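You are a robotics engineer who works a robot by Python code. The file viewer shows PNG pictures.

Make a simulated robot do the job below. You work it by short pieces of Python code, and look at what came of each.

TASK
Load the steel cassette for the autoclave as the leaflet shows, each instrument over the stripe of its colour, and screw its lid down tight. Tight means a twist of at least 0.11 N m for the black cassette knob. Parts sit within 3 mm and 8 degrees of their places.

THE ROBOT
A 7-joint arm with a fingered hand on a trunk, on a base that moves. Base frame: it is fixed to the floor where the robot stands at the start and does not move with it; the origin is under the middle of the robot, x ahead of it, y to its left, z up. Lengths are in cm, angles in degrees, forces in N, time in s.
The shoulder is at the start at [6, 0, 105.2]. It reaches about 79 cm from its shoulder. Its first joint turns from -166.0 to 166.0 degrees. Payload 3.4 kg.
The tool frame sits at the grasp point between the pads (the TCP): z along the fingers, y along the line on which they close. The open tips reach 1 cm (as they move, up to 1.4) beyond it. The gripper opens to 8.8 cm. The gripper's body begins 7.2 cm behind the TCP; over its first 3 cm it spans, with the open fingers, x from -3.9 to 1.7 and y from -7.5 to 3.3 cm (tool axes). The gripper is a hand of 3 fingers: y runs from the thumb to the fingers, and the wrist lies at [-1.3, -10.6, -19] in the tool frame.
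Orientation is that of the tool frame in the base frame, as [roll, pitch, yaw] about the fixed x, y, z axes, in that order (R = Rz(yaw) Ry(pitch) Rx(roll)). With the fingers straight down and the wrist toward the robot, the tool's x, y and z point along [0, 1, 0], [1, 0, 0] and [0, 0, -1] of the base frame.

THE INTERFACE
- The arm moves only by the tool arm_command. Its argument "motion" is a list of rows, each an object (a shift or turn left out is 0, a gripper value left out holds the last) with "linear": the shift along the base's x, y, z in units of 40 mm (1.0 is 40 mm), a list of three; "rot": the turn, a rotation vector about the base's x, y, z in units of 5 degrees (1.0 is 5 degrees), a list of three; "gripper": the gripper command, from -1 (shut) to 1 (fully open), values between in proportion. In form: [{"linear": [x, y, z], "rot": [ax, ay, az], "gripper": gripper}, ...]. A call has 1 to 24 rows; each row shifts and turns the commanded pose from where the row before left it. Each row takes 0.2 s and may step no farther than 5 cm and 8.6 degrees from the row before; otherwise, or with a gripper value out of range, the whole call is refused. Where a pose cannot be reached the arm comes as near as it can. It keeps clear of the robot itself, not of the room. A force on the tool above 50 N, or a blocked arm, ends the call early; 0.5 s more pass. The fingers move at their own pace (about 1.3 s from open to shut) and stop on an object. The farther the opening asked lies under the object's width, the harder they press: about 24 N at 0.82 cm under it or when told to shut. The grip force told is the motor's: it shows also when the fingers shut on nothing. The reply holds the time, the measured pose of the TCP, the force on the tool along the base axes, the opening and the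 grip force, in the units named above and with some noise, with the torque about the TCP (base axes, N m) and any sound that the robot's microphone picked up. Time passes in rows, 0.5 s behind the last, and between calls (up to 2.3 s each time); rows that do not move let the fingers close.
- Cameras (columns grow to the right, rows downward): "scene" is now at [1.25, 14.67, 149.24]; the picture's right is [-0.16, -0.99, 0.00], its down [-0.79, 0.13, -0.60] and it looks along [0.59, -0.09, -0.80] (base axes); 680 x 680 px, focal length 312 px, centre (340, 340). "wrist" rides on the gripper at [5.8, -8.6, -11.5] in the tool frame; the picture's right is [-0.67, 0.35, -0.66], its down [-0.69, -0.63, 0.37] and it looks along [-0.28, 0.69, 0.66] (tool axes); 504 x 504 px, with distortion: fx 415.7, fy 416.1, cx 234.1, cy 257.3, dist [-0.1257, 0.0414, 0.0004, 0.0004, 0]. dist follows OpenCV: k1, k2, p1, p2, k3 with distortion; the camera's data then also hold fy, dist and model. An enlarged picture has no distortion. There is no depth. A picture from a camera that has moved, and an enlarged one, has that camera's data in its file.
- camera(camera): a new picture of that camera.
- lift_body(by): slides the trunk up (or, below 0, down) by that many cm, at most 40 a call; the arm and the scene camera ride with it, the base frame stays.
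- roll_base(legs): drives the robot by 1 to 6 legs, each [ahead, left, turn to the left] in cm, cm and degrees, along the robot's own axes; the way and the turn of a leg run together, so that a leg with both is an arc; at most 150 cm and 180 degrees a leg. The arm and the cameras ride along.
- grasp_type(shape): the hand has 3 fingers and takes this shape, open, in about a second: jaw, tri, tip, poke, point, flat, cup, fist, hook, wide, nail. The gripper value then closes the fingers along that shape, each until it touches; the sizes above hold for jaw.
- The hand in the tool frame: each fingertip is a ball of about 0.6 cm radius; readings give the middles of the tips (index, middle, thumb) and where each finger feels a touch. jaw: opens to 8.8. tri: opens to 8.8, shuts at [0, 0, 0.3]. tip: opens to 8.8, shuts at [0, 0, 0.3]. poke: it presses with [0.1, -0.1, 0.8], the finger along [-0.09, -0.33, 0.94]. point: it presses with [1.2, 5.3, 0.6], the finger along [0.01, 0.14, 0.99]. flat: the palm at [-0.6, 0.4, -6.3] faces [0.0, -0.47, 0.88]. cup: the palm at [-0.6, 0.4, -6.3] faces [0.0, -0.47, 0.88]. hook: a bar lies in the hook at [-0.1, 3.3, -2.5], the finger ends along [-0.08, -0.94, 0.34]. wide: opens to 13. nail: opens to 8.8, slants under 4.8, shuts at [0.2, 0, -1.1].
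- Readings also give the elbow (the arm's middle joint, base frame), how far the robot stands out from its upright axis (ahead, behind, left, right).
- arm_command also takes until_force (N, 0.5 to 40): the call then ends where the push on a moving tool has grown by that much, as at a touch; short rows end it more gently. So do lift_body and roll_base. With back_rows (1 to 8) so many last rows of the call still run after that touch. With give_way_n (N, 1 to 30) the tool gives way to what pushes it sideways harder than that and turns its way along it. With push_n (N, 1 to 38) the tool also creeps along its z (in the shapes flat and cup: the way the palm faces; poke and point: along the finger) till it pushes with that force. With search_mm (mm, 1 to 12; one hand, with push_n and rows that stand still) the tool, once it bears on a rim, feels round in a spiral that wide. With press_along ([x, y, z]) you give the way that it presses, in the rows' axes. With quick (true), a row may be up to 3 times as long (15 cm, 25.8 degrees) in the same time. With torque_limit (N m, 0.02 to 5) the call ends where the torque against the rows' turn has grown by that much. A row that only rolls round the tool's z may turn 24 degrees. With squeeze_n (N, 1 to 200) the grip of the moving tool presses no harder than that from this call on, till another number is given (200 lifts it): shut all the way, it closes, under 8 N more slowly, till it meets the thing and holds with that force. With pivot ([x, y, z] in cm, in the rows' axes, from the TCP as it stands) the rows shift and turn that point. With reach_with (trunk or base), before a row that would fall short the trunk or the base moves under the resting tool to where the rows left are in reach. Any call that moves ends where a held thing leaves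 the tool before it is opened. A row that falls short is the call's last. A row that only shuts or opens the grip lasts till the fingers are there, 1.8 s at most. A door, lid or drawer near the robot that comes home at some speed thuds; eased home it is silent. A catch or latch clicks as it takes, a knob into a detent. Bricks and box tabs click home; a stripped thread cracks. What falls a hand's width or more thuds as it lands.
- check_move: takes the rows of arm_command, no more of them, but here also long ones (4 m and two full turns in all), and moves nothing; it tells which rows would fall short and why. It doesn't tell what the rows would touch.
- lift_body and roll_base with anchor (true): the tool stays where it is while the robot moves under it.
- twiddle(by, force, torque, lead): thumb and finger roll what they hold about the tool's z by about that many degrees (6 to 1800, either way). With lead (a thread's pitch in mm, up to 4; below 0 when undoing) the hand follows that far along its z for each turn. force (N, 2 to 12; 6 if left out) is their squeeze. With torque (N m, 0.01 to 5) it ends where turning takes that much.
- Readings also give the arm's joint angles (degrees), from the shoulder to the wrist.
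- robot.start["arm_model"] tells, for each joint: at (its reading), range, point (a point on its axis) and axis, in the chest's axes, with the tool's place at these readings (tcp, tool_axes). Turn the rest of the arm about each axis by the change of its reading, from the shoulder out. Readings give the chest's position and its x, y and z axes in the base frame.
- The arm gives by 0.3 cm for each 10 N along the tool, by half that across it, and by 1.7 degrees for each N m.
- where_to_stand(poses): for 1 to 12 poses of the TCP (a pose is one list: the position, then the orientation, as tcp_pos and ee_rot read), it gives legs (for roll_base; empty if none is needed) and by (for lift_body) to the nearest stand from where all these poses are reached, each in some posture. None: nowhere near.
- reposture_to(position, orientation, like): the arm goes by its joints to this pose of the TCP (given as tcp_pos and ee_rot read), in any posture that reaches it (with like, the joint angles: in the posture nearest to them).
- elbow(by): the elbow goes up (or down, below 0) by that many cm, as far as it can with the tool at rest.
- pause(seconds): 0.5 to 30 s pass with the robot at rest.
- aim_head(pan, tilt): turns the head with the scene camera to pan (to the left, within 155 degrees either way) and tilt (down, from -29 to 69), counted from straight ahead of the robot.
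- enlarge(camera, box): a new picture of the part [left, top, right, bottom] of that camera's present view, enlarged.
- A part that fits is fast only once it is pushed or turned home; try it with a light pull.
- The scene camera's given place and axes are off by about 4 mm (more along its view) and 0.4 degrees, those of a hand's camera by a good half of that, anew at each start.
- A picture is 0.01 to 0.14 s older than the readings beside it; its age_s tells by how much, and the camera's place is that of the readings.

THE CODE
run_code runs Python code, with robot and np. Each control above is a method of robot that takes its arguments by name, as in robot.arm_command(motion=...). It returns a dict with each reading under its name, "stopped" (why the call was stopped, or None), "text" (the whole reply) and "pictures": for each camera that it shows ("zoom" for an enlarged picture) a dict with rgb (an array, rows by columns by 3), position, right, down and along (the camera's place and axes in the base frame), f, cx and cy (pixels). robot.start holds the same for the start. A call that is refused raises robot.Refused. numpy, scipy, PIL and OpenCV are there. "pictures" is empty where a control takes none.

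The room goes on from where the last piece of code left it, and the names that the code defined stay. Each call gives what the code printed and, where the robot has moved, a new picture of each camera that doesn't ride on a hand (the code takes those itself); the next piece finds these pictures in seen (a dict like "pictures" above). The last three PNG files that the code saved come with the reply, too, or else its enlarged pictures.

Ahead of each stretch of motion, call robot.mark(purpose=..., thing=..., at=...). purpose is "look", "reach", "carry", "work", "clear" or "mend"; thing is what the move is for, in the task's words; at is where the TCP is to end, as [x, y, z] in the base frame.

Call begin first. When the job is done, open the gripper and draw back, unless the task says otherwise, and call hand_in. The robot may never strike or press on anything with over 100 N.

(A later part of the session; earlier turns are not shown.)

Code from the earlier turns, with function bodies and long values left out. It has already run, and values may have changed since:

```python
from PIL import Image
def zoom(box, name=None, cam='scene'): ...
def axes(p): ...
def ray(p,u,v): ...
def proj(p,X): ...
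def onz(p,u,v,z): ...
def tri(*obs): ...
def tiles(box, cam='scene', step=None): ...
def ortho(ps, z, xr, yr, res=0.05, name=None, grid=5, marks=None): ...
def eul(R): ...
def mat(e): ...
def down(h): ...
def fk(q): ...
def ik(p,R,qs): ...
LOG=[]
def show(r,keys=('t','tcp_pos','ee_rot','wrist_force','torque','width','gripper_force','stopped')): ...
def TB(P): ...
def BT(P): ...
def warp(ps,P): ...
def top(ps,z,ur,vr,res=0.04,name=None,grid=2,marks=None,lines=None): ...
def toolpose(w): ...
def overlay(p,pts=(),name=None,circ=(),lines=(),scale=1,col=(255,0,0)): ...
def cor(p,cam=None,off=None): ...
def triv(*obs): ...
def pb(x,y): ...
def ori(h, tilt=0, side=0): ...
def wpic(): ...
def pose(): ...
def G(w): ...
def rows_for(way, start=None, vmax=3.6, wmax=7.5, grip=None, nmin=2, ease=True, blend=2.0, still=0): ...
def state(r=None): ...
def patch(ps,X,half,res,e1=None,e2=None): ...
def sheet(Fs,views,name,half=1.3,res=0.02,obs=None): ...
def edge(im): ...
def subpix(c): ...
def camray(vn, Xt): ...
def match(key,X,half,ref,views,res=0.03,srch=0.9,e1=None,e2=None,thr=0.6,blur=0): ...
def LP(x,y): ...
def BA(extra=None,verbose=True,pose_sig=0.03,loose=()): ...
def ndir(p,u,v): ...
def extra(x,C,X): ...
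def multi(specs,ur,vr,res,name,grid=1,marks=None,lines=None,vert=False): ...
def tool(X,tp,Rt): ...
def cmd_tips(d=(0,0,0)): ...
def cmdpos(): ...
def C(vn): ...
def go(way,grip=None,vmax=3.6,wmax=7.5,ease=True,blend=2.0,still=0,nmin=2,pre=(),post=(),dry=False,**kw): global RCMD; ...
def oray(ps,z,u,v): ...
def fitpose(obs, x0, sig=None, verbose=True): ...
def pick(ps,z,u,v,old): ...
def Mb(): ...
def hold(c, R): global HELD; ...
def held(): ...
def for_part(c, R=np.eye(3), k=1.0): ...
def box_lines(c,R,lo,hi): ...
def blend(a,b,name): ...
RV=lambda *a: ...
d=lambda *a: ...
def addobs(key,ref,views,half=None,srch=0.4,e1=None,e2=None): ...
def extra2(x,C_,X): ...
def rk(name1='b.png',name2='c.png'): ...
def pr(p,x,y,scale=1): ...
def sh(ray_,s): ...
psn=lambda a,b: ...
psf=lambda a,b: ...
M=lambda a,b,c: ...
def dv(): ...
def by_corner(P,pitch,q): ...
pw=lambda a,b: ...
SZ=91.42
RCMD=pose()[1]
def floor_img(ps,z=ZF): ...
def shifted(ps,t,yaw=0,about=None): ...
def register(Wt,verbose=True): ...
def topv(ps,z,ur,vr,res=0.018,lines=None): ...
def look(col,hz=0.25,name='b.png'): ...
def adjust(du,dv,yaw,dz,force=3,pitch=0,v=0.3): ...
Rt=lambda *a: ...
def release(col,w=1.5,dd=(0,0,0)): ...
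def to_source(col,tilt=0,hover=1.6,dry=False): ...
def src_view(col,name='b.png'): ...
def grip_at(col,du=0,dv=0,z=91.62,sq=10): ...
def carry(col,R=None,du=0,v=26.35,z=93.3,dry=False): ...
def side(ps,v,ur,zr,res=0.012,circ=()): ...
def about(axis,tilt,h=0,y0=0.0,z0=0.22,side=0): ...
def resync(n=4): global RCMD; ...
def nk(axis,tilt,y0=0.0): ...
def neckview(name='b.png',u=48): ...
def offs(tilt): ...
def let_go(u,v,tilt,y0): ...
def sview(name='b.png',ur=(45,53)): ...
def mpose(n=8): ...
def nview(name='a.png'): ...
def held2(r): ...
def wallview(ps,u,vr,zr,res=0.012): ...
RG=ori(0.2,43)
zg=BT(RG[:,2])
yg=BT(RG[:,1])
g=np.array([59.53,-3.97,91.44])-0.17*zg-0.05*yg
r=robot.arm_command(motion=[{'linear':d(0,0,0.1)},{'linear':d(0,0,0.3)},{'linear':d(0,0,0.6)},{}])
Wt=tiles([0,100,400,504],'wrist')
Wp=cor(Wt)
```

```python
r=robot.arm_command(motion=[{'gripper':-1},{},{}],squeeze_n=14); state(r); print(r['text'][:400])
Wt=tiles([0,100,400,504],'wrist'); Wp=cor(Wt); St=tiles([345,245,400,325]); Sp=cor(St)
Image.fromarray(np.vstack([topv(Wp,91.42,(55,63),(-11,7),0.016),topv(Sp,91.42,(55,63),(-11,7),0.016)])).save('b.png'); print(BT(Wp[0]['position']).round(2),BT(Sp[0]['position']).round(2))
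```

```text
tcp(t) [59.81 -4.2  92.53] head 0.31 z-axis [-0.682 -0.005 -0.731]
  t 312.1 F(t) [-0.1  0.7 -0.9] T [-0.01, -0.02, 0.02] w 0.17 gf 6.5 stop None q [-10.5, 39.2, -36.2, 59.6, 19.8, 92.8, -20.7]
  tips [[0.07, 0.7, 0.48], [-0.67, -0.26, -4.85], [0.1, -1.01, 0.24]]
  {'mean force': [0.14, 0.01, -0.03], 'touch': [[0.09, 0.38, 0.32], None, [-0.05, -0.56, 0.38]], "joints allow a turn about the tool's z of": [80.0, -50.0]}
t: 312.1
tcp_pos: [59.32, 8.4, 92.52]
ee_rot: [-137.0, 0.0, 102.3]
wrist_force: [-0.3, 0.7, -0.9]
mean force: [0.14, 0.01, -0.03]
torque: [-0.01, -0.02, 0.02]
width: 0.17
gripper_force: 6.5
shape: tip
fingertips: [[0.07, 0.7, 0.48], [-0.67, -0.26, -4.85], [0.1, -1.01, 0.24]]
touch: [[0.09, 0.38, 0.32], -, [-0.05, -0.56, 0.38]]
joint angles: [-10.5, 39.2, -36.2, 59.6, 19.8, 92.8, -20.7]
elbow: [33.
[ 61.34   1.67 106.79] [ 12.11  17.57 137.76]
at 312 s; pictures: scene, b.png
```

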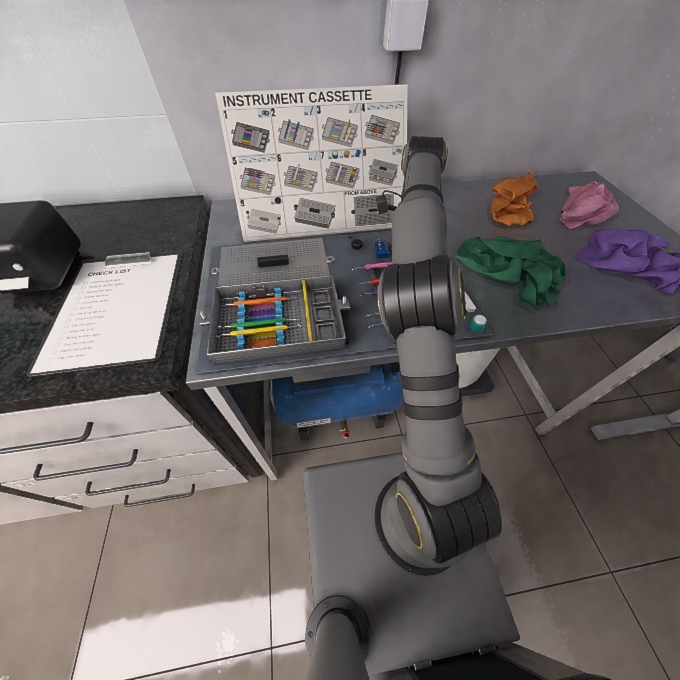

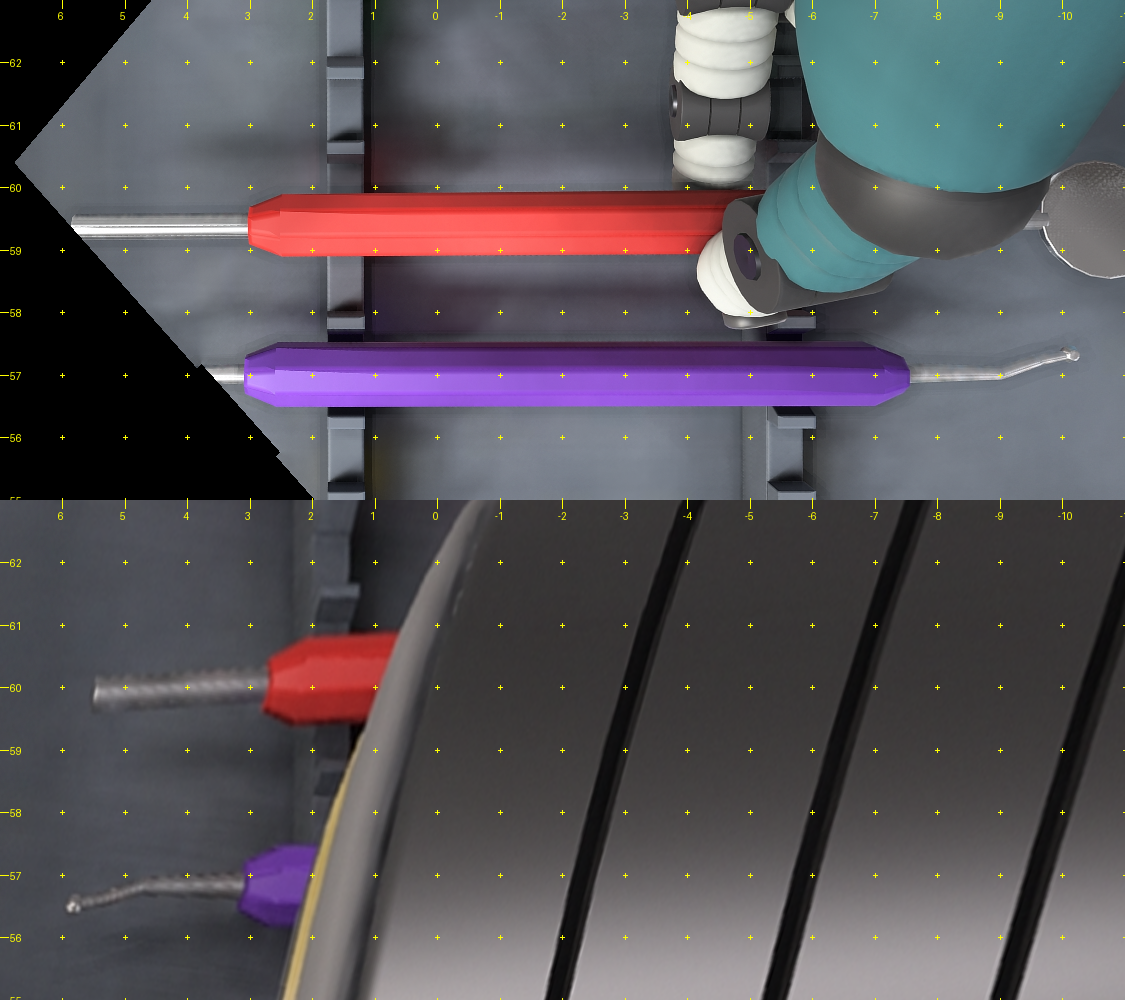

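```python
p=BT(cmdpos())
way=[(p+[0,0,2.5],None),((58.5,-1,98.2),ori(0,41)),((47.5,21,98.0),ori(0,30)),((46.7,24.35,96.5),ori(0,29)),((46.7,24.35,94.7),None)]
go(way,dry=True)
r=go(way,still=2,vmax=3.2)
def rlook(name='b.png',u=46.1,hz=0.35,hy=-0.09):
    Wt=tiles([0,100,400,504],'wrist'); ps,t=register(Wt); tp,Rt_=pose(); tp=BT(tp)+t[:3]
    c=tp+BT(Rt_@[0,hy,hz]); tips=tp+BT(np.array(LOG[-1]['fingertips'])@Rt_.T)
    print('  cam',BT(ps[0]['position']).round(2),'true tcp',tp.round(2),'cmd',BT(cmdpos()).round(2),'handle',c.round(2),'\n  index',tips[0].round(2),'thumb',tips[2].round(2))
    L=[[(u,35),(u,31.5)],[(u,20.4),(u,17)],[(u-1,26.17+7.95),(u+1,26.17+7.95)],[(u-1,26.17-7.95),(u+1,26.17-7.95)]]
    Image.fromarray(np.vstack([topv(ps,c[2],(u-2.5,u+2.5),(16.5,35.5),0.014,L),topv(ps,92.27,(u-3,u+4.5),(16.5,35.5),0.014)])).save(name); return ps
ps=rlook()
```

```text
13 every row is in reach
fingertips at the last pose, as now bent (base frame): [[40.9, 33.7, 94.0], [42.8, 33.3, 99.1], [39.5, 33.4, 94.9]]
tcp(t) [46.53 24.27 94.61] head -0.10 z-axis [-0.484 -0.002 -0.875]
  t 315.7 F(t) [ 0.2 -0.6 -0.2] T [0.0, -0.01, 0.02] w 0.25 gf 6.1 stop None q [-53.7, 3.1, -20.3, 98.7, -3.6, 71.7, 34.3]
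  tips [[0.1, 0.81, 0.38], [-0.67, -0.26, -4.85], [-0.03, -0.84, 0.13]]
  {'mean force': [0.07, 0.26, -0.68], 'touch': [[0.08, 0.43, 0.34], None, [0.04, -0.44, 0.33]], "joints allow a turn about the tool's z of": [70.0, -130.0]}
  cmd [46.65 24.35 94.73]
  register: too few matches 1
  cam [ 44.57  30.15 108.81] true tcp [46.53 24.27 94.61] cmd [46.65 24.35 94.73] handle [46.28 24.26 94.35] 
  index [47.05 24.36 93.88] thumb [45.73 24.24 94.9 ]
at 316 s; pictures: scene, b.png
```

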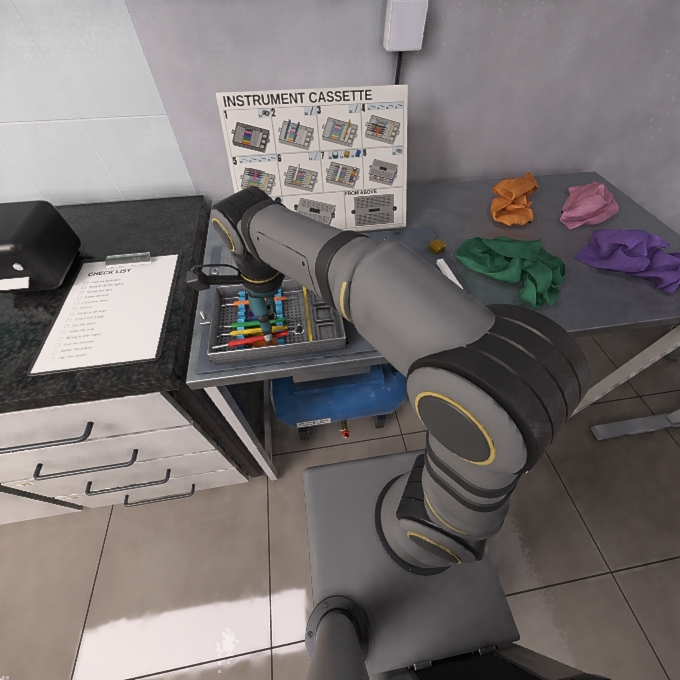

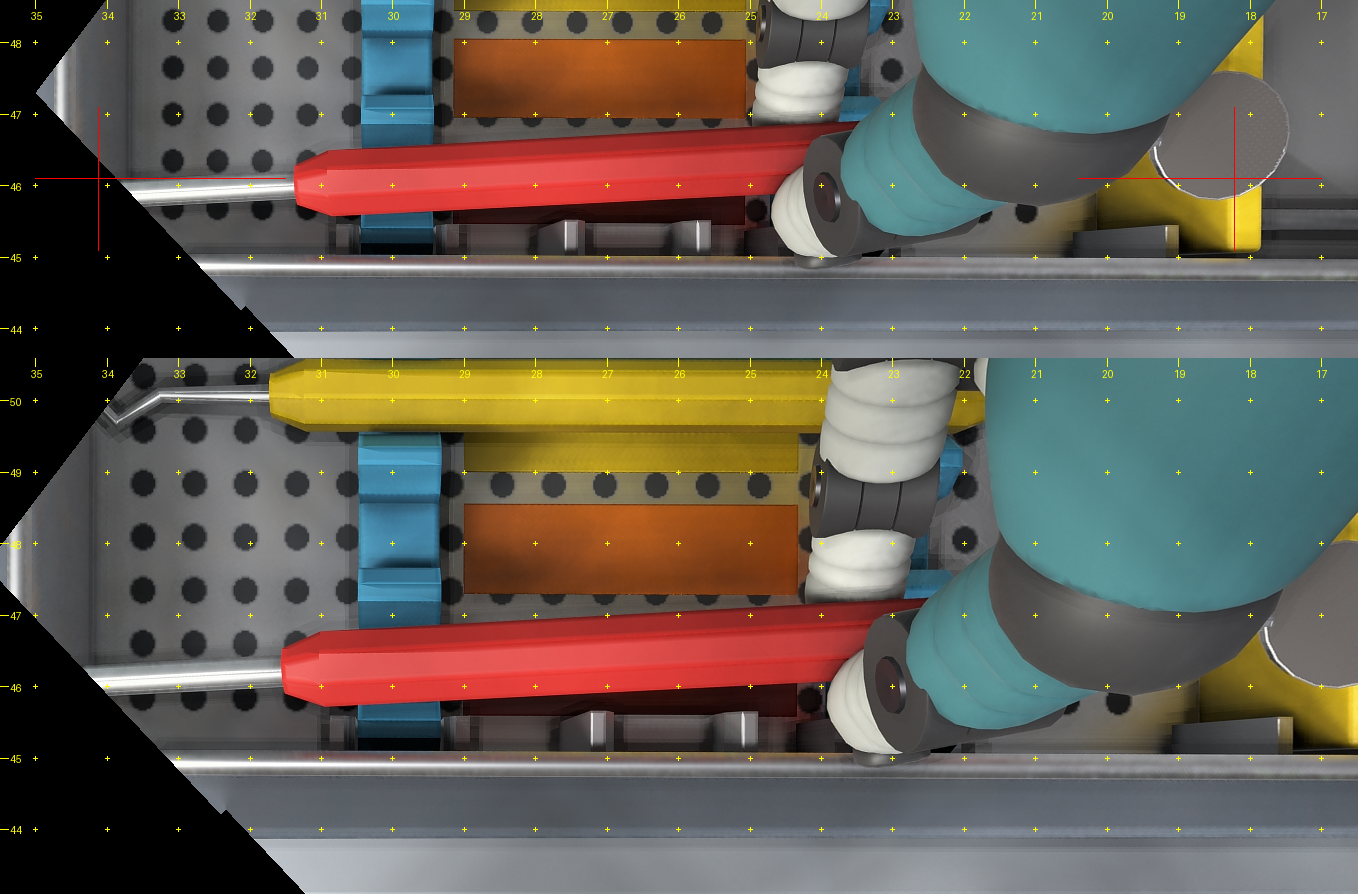

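```python
St=tiles([205,290,315,370]); Sp=cor(St)
Image.fromarray(topv(Sp,91.72,(44,54),(16,36),0.016)).save('b.png'); print(BT(Sp[0]['position']))
```

```text
[ 12.038  17.617 137.756]
at 316 s; pictures: b.png
```

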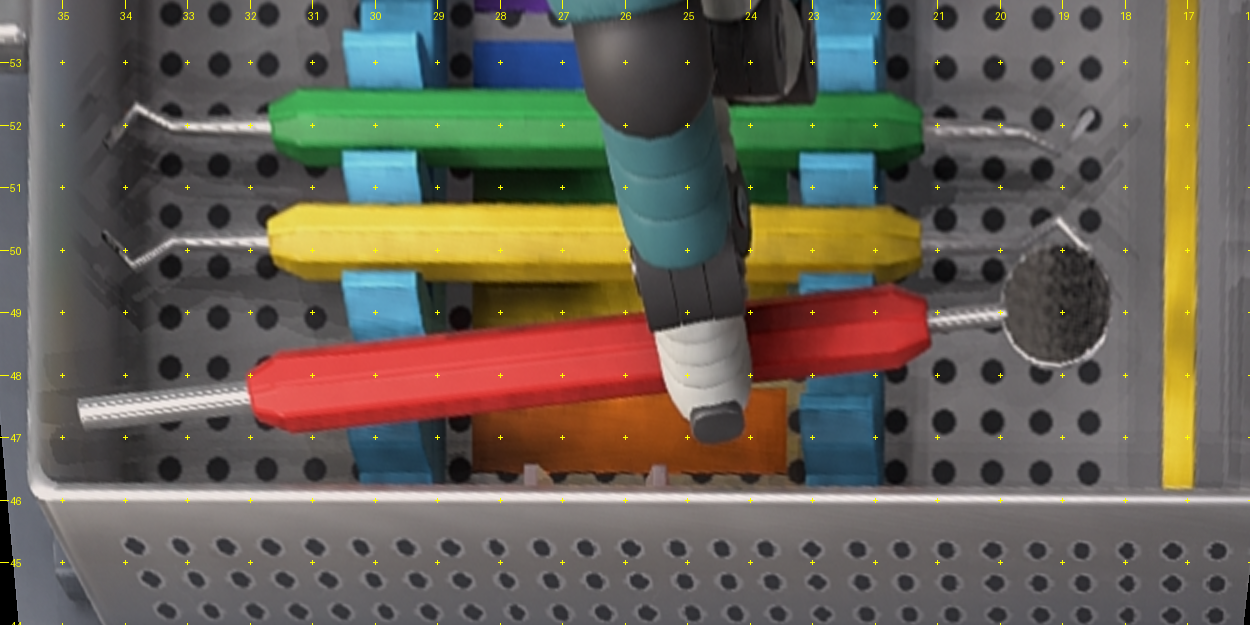

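```python
p=BT(cmdpos()); R=Rt(5,0,-2.5)@RCMD
r=go([(p+[0.24,0.27,-0.3],R),(p+[0.24,0.27,-1.8],None)],vmax=0.4,wmax=2.5,blend=0.05,still=2,until_force=3)
def both(name='b.png',ur=(44,52),zw=92.27):
    St=tiles([205,280,315,370]); Sp=cor(St); Wt=tiles([0,100,400,504],'wrist'); Wp=cor(Wt); print('  cam',BT(Wp[0]['position']).round(2))
    Image.fromarray(np.vstack([topv(Sp,91.72,ur,(16,36),0.016),topv(Wp,zw,ur,(16,36),0.016)])).save(name)
both(zw=92.5)
```

```text
tcp(t) [46.88 24.39 92.94] head 0.20 z-axis [-0.485  0.094 -0.869]
  t 318.0 F(t) [ 0.2 -0.1  0.1] T [0.0, 0.02, -0.01] w 0.25 gf 6.1 stop None q [-52.0, 2.7, -21.1, 102.7, 0.9, 65.7, 33.4]
  tips [[0.1, 0.81, 0.38], [-0.67, -0.26, -4.85], [-0.03, -0.84, 0.13]]
  {'mean force': [0.11, 0.06, -0.37], 'touch': [[0.12, 0.47, 0.27], None, [0.0, -0.46, 0.29]], "joints allow a turn about the tool's z of": [80.0, -140.0]}
  cmd [46.88 24.61 92.94]
  cam [ 45.21  29.1  107.61]
at 318 s; pictures: scene, b.png
```

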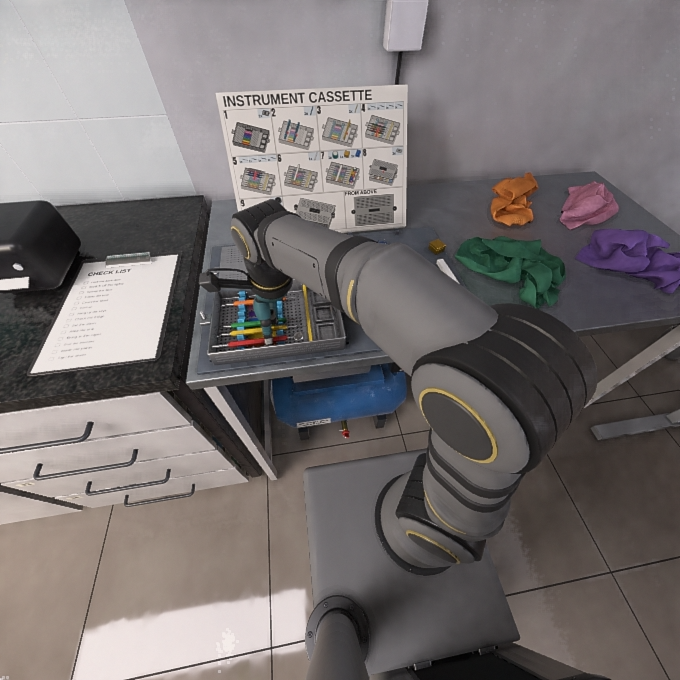

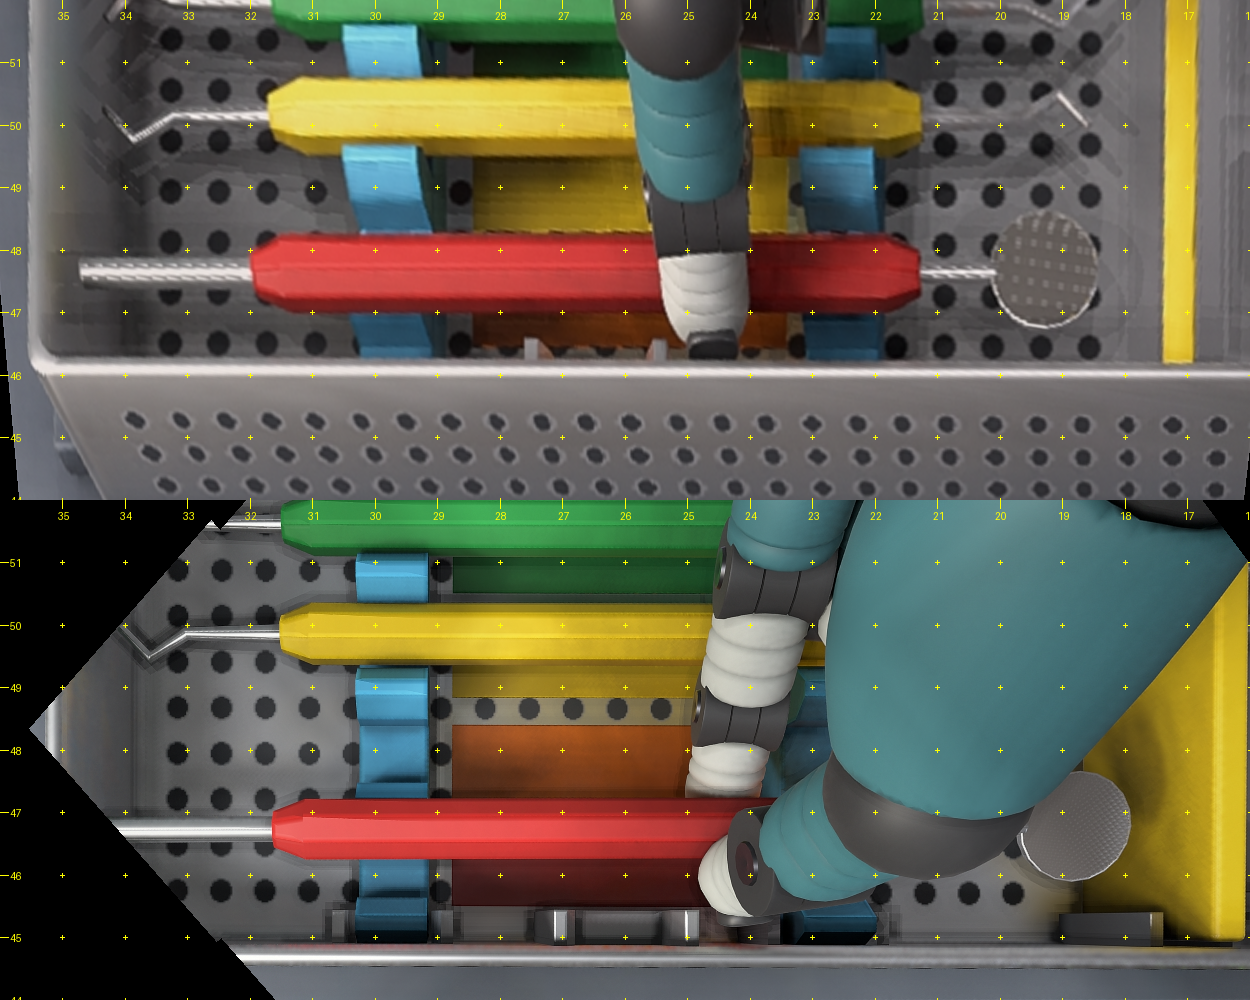

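```python
p=BT(cmdpos())
r=go([(p+[-0.3,-0.07,-0.3],Rt(0,0,-0.3)@RCMD),(p+[-0.36,-0.07,-0.95],None)],vmax=0.2,wmax=2.5,blend=0.05,still=2,until_force=6,squeeze_n=22)
both(zw=91.9)
```

```text
tcp(t) [46.54 24.61 91.92] head 0.12 z-axis [-0.486  0.096 -0.869]
  t 320.3 F(t) [ 1.4 -0.2  2.8] T [0.03, 0.03, 0.01] w 0.19 gf 22.3 stop None q [-52.2, 2.1, -20.7, 105.0, 0.6, 63.9, 34.0]
  tips [[0.07, 0.65, 0.39], [-0.67, -0.26, -4.85], [0.2, -0.76, 0.24]]
  {'mean force': [2.37, 0.29, 2.96], 'touch': [[0.14, 0.38, 0.31], None, [0.27, -0.6, 0.31]], "joints allow a turn about the tool's z of": [80.0, -150.0]}
  cmd [46.57 24.51 92.02]
  cam [ 44.88  29.31 106.6 ]
at 320 s; pictures: scene, b.png
```

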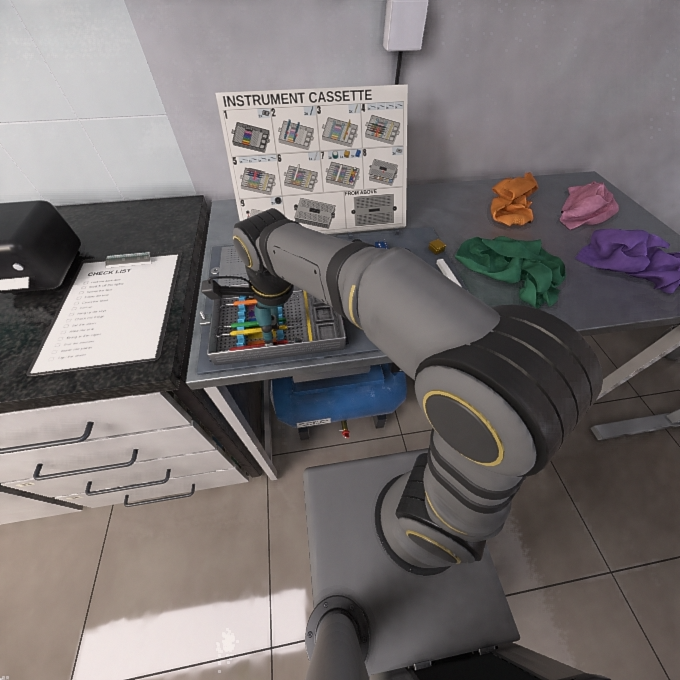

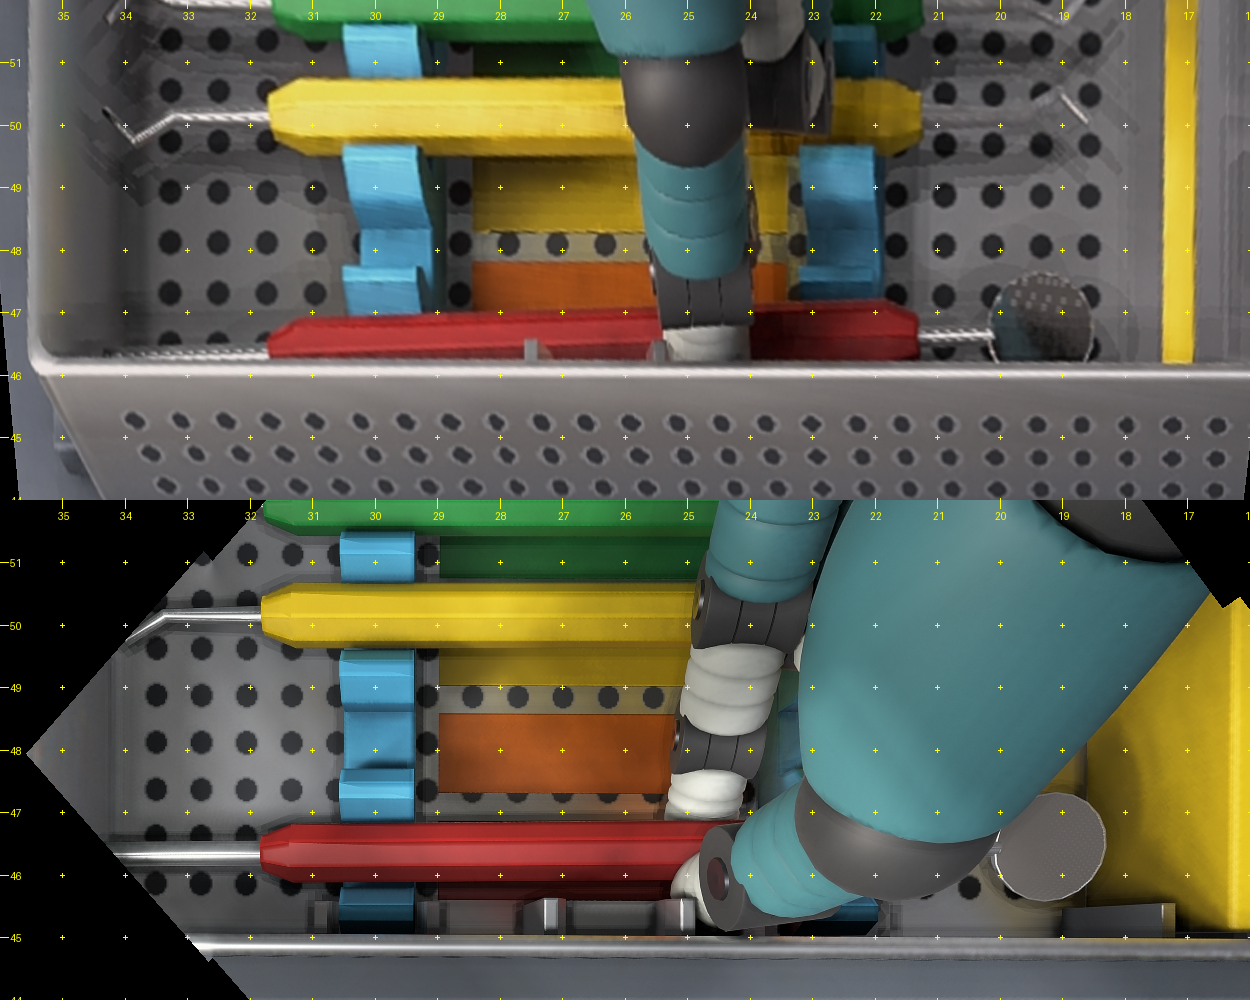

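```python
r=robot.arm_command(motion=[{'linear':d(0,0.06,-0.12)},{'linear':d(0,0.02,-0.12)},{},{},{}]); state(r)
both(zw=91.8)
```

```text
tcp(t) [46.45 24.39 91.88] head 0.19 z-axis [-0.486  0.097 -0.869]
  t 321.5 F(t) [2.2 0.3 3.8] T [0.04, 0.02, -0.04] w 0.11 gf 21.9 stop None q [-52.2, 2.2, -20.7, 105.4, 0.7, 63.5, 34.0]
  tips [[0.07, 0.65, 0.39], [-0.67, -0.26, -4.85], [0.2, -0.76, 0.24]]
  {'mean force': [1.66, -0.08, 2.65], 'touch': [[0.11, 0.37, 0.42], None, [0.14, -0.62, 0.33]], "joints allow a turn about the tool's z of": [80.0, -150.0]}
  cam [ 44.79  29.07 106.55]
at 335 s; pictures: scene, b.png
```

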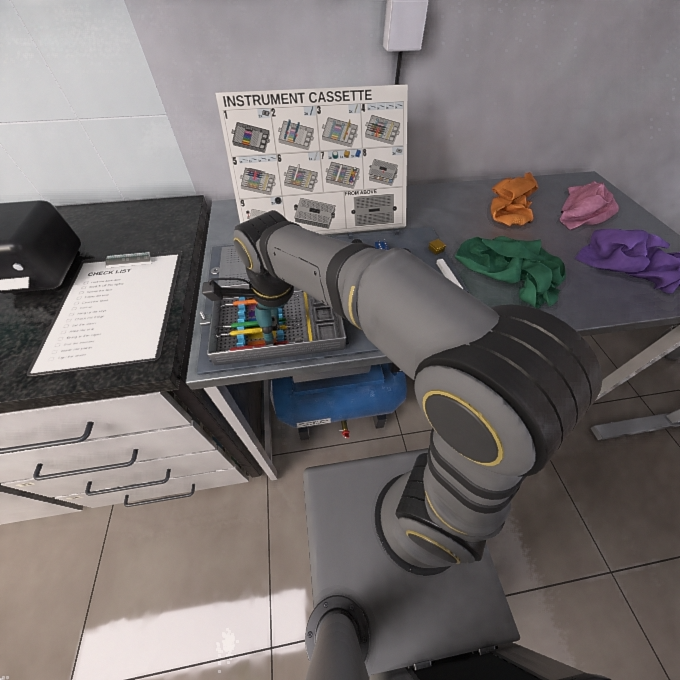

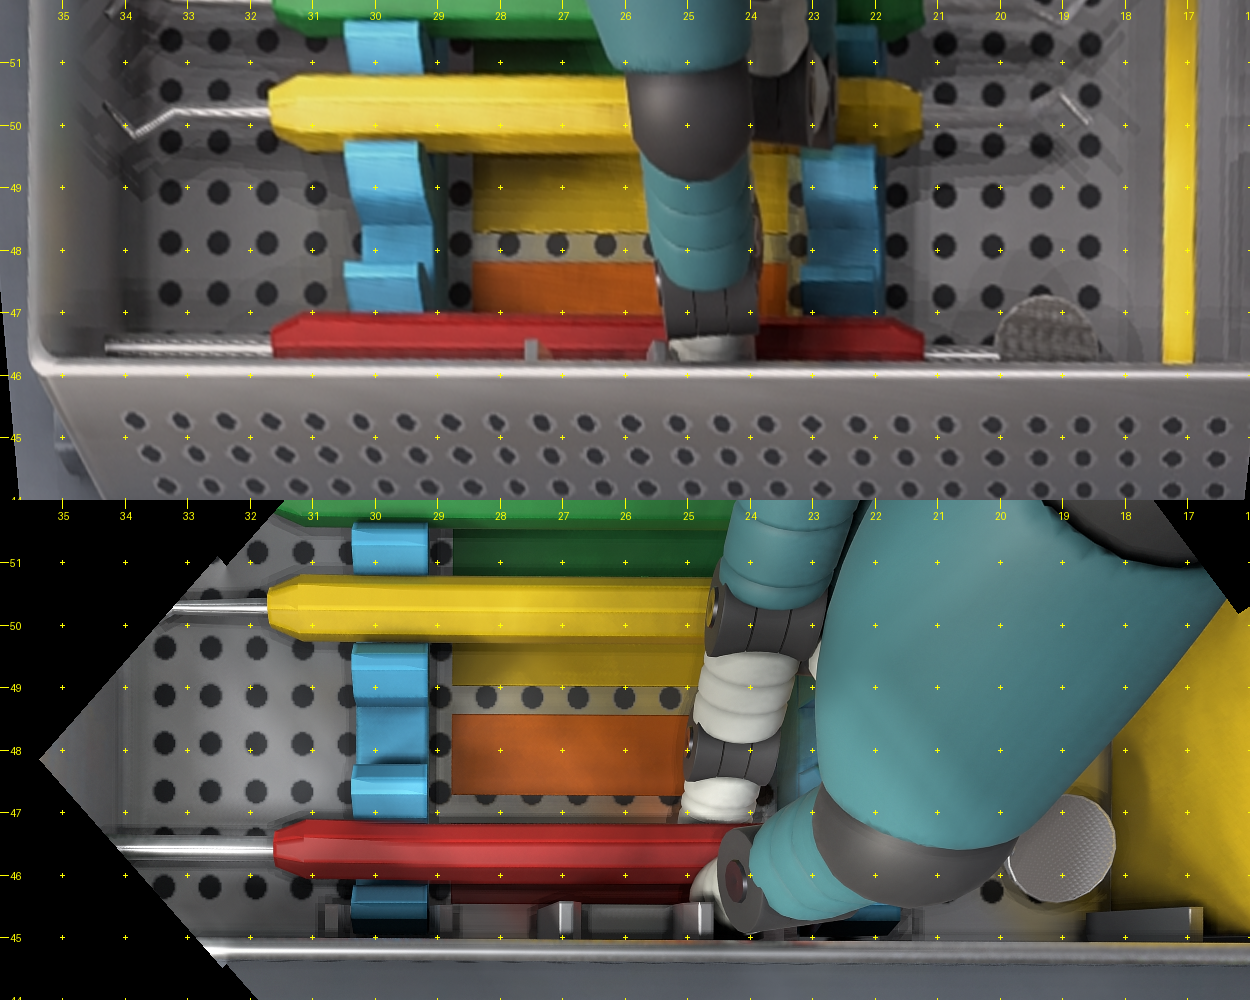

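```python
robot.mark(purpose='clear', thing='red instrument', at=list(TB([48,24.5,95])))
yv=BT(RCMD[:,1]); zv=BT(RCMD[:,2])
r=robot.arm_command(motion=[{'gripper':G(1.1),'linear':d(*(0.1*yv))},{'linear':d(*(0.12*yv+[0,0,0.05]))},{},{}],squeeze_n=10); state(r)
both('a.png',zw=91.8)
r=robot.arm_command(motion=[{'linear':d(0.08,0,0.2)},{'linear':d(0.1,0,0.3)},{'linear':d(0.2,0,0.45)},{'linear':d(0.3,0,0.6)}]); state(r)
both(zw=91.72)
```

```text
tcp(t) [46.68 24.45 91.66] head 0.20 z-axis [-0.482  0.097 -0.871]
  t 336.5 F(t) [ 0.4 -1.1  2.3] T [0.02, -0.07, -0.05] w 1.22 gf 0.1 stop None q [-52.0, 2.7, -20.8, 105.0, 0.8, 63.3, 33.8]
  tips [[0.13, 1.02, 0.28], [-0.67, -0.26, -4.85], [0.03, -1.13, 0.09]]
  {'mean force': [0.88, -0.12, 2.21], 'touch': [[0.33, 2.7, -2.05], None, [0.17, -1.33, 0.28]], "joints allow a turn about the tool's z of": [80.0, -150.0]}
  cam [ 44.97  29.13 106.34]
tcp(t) [47.41 24.66 93.27] head 0.19 z-axis [-0.485  0.097 -0.869]
  t 338.0 F(t) [ 0.2 -0.   0.6] T [0.06, 0.01, -0.02] w 1.44 gf 0.0 stop None q [-51.5, 3.4, -20.9, 101.2, 1.2, 66.5, 33.1]
  tips [[0.13, 1.2, 0.34], [-0.67, -0.29, -4.75], [0.05, -1.46, 0.25]]
  {"joints allow a turn about the tool's z of": [80.0, -140.0]}
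  cam [ 45.74  29.34 107.95]
at 338 s; pictures: scene, a.png, b.png
```

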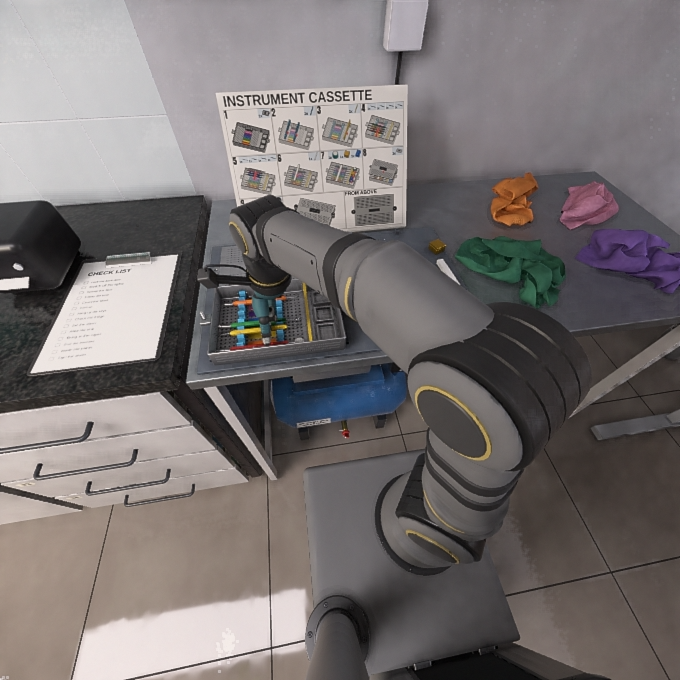

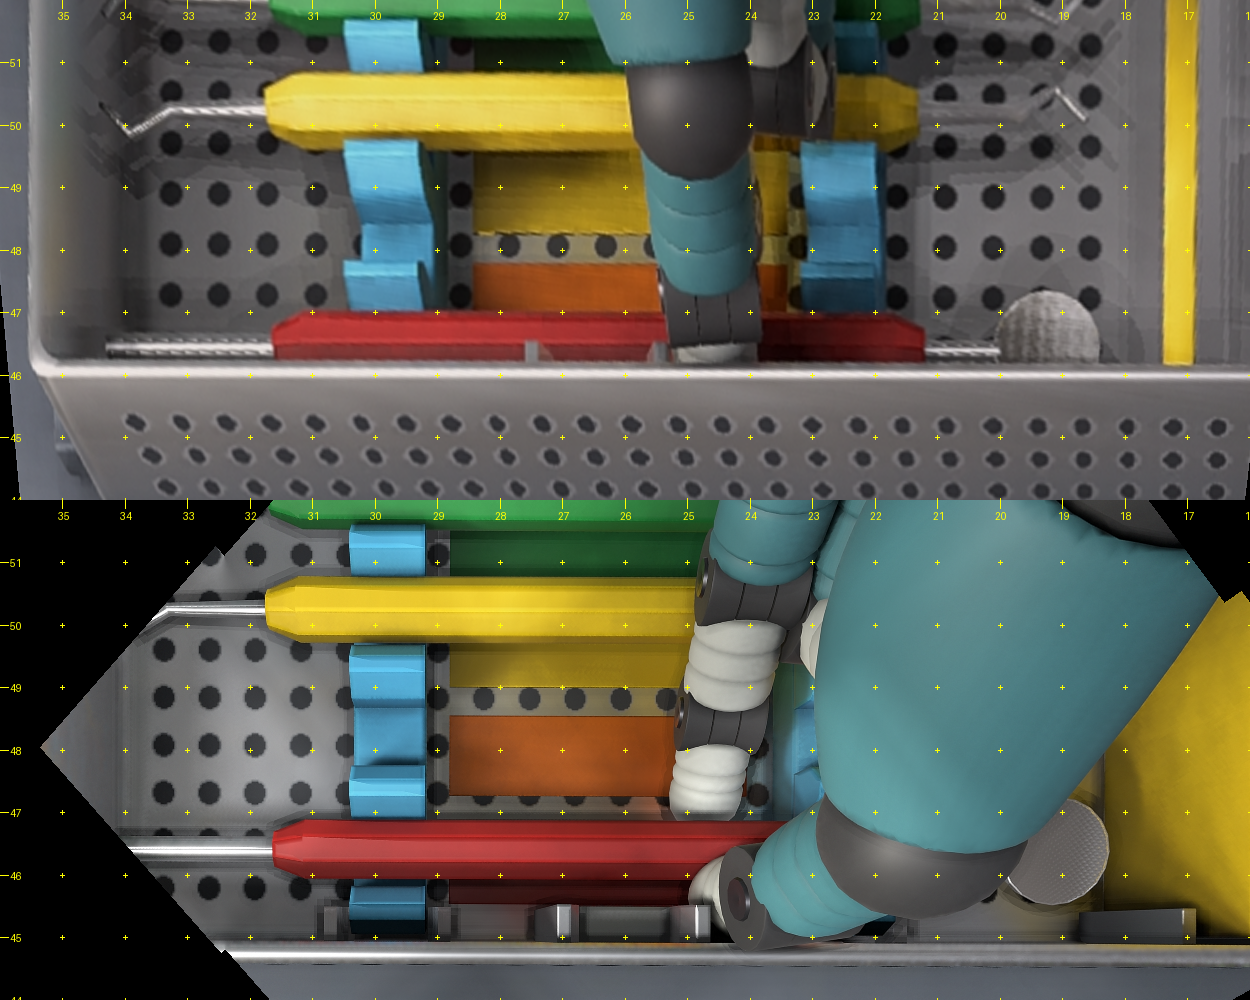

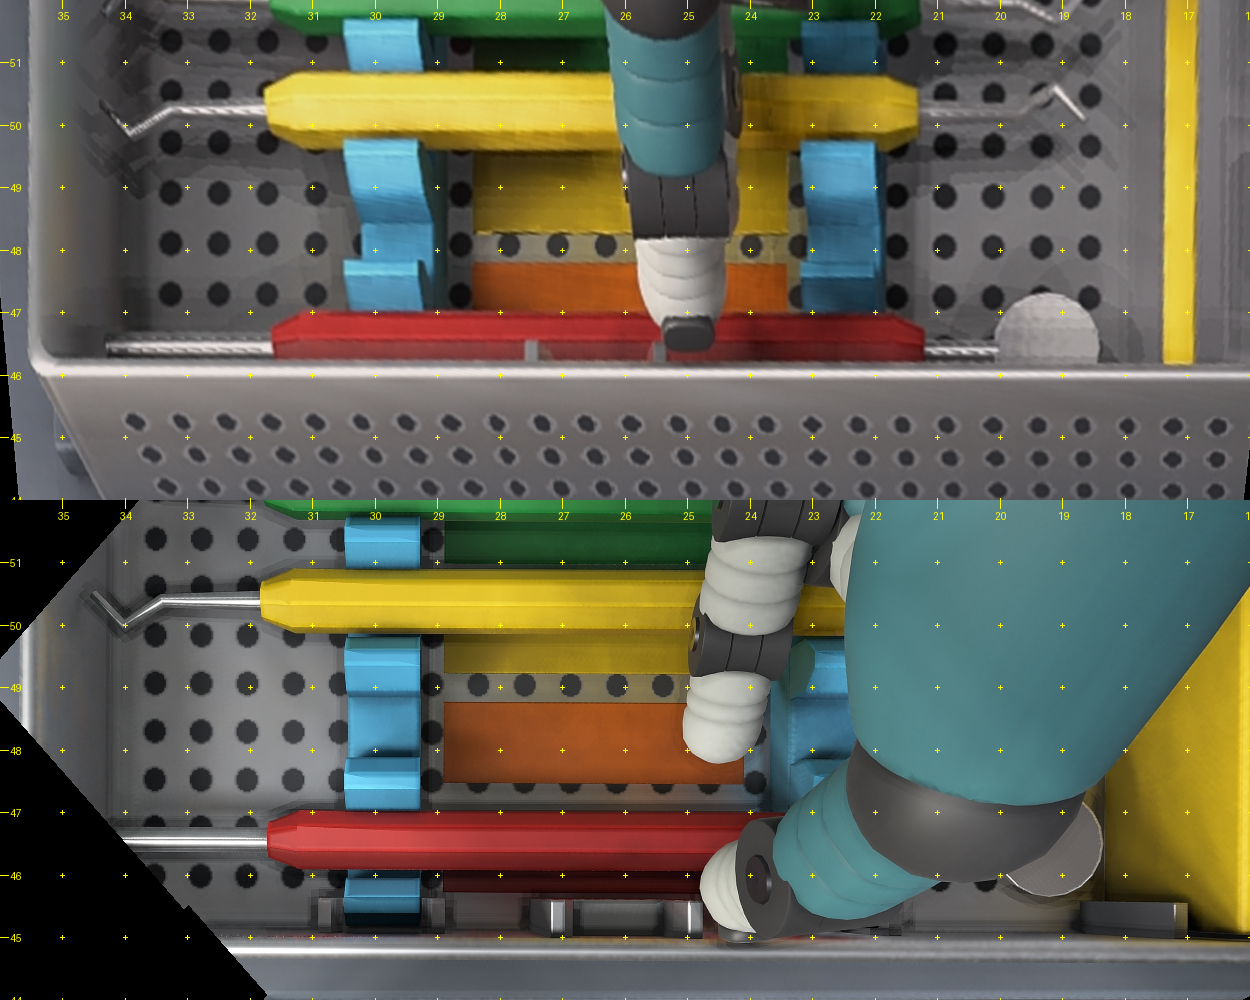

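```python
robot.mark(purpose='reach', thing='orange instrument', at=list(TB([57.55,28.3,91.95])))
p=BT(cmdpos())
way=[(p+[0.9,0,1.5],None),((55.5,27.8,95.2),ori(0,8)),((57.6,28.3,94.3),ori(0,3)),((57.6,28.3,93.2),None)]
r=go(way,vmax=2.2,blend=1.0,still=2,grip=1.5)
def clook(u,name='b.png',z=91.72,ur=(3.5,3.5)):
    St=tiles([205,270,315,370]); Sp=cor(St); Wt=tiles([0,100,400,504],'wrist'); ps,t=register(Wt); tp,Rt_=pose(); tp=BT(tp)+t[:3]
    tips=tp+BT(np.array(LOG[-1]['fingertips'])@Rt_.T)
    print('  cam',BT(ps[0]['position']).round(2),'true tcp',tp.round(2),'cmd',BT(cmdpos()).round(2),'\n  index',tips[0].round(2),'thumb',tips[2].round(2))
    U=(u-ur[0],u+ur[1]); L=[[(u-1,26.17+k),(u+1,26.17+k)] for k in (-5.19,5.19)]
    Image.fromarray(np.vstack([topv(Sp,91.72,U,(16,36),0.016,L),topv(ps,z,U,(16,36),0.016,L)])).save(name); return ps
ps=clook(57.5)
```

```text
tcp(t) [57.53 28.24 93.12] head -0.07 z-axis [-0.054 -0.003 -0.999]
  t 340.5 F(t) [-0.6 -0.2 -0.1] T [0.01, -0.01, 0.01] w 1.55 gf 0.1 stop None q [-60.4, 13.3, -26.3, 94.5, -18.5, 47.0, 45.6]
  tips [[0.03, 1.38, 0.43], [-0.72, -0.39, -4.0], [0.01, -1.42, 0.13]]
  {'mean force': [0.15, -0.04, 0.15], "joints allow a turn about the tool's z of": [80.0, -140.0]}
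  cmd [57.67 28.37 93.19]
  register [-0.09 -0.15 -0.16  0.39] n 156 mad 0.005
  cam [ 49.43  33.96 104.88] true tcp [57.43 28.09 92.95] cmd [57.67 28.37 93.19] 
  index [58.79 28.12 92.45] thumb [56.01 28.1  92.9 ]
at 340 s; pictures: scene, b.png
```

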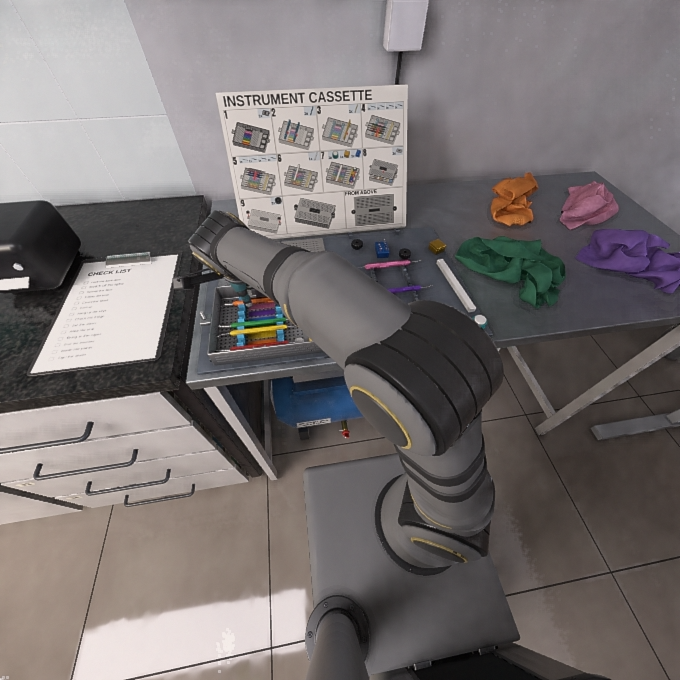

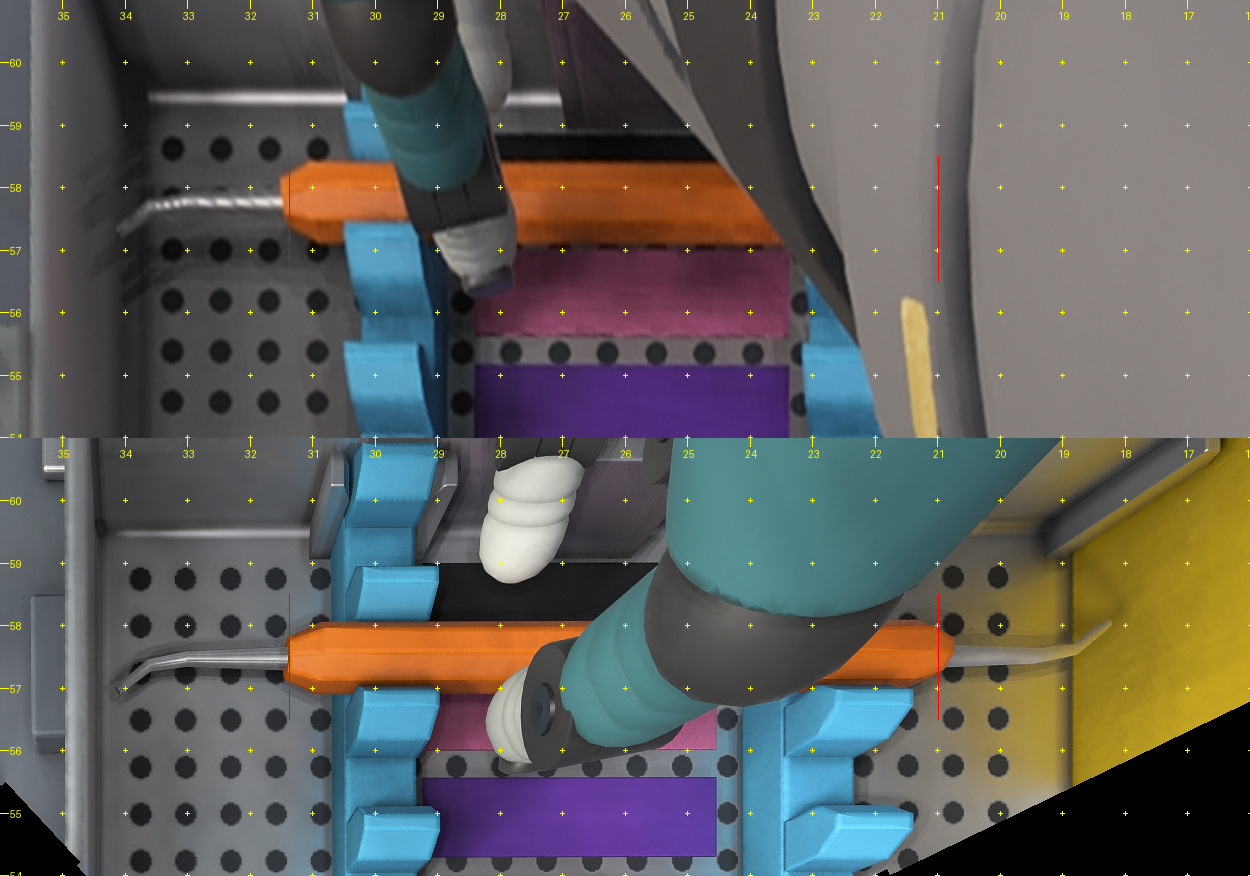

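```python
p=BT(cmdpos())
r=go([(p+[0.05,0.05,-0.3],None),(p+[0.05,0.05,-1.15],None)],vmax=0.4,blend=0.05,still=2,until_force=4,grip=1.2)
r=robot.arm_command(motion=[{'gripper':-1},{},{}],squeeze_n=12); state(r)
ps=clook(57.5)
```

```text
tcp(t) [57.76 28.38 91.9 ] head -0.07 z-axis [-0.054 -0.004 -0.999]
  t 342.5 F(t) [-0.2 -0.9  0. ] T [-0.03, 0.0, 0.01] w 0.84 gf 0.1 stop None q [-60.6, 14.0, -26.2, 95.7, -18.9, 45.3, 46.6]
  tips [[0.05, 1.2, 0.45], [-0.79, -0.27, -3.99], [0.02, -1.11, 0.27]]
  {'mean force': [0.11, 0.14, -0.05], "joints allow a turn about the tool's z of": [80.0, -140.0]}
  cmd [57.64 28.4  92.04]
tcp(t) [57.51 28.36 92.11] head -0.04 z-axis [-0.054 -0.004 -0.999]
  t 343.7 F(t) [ 1.1 -0.5  0.1] T [0.0, 0.02, 0.04] w 0.46 gf 12.2 stop None q [-60.5, 14.1, -26.2, 95.7, -18.9, 45.3, 46.5]
  tips [[0.11, 0.8, 0.38], [-0.75, -0.3, -4.55], [0.0, -0.86, 0.24]]
  {'mean force': [1.23, 0.19, 0.38], 'touch': [[0.08, 0.53, 0.43], None, [-0.02, -0.41, 0.23]], "joints allow a turn about the tool's z of": [80.0, -140.0]}
  register [-0.05 -0.13 -0.29  0.34] n 164 mad 0.007
  cam [ 49.46  34.12 103.75] true tcp [57.46 28.23 91.83] cmd [57.69 28.41 92.04] 
  index [58.24 28.34 91.4 ] thumb [56.59 28.23 91.63]
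at 344 s; pictures: scene, b.png
```

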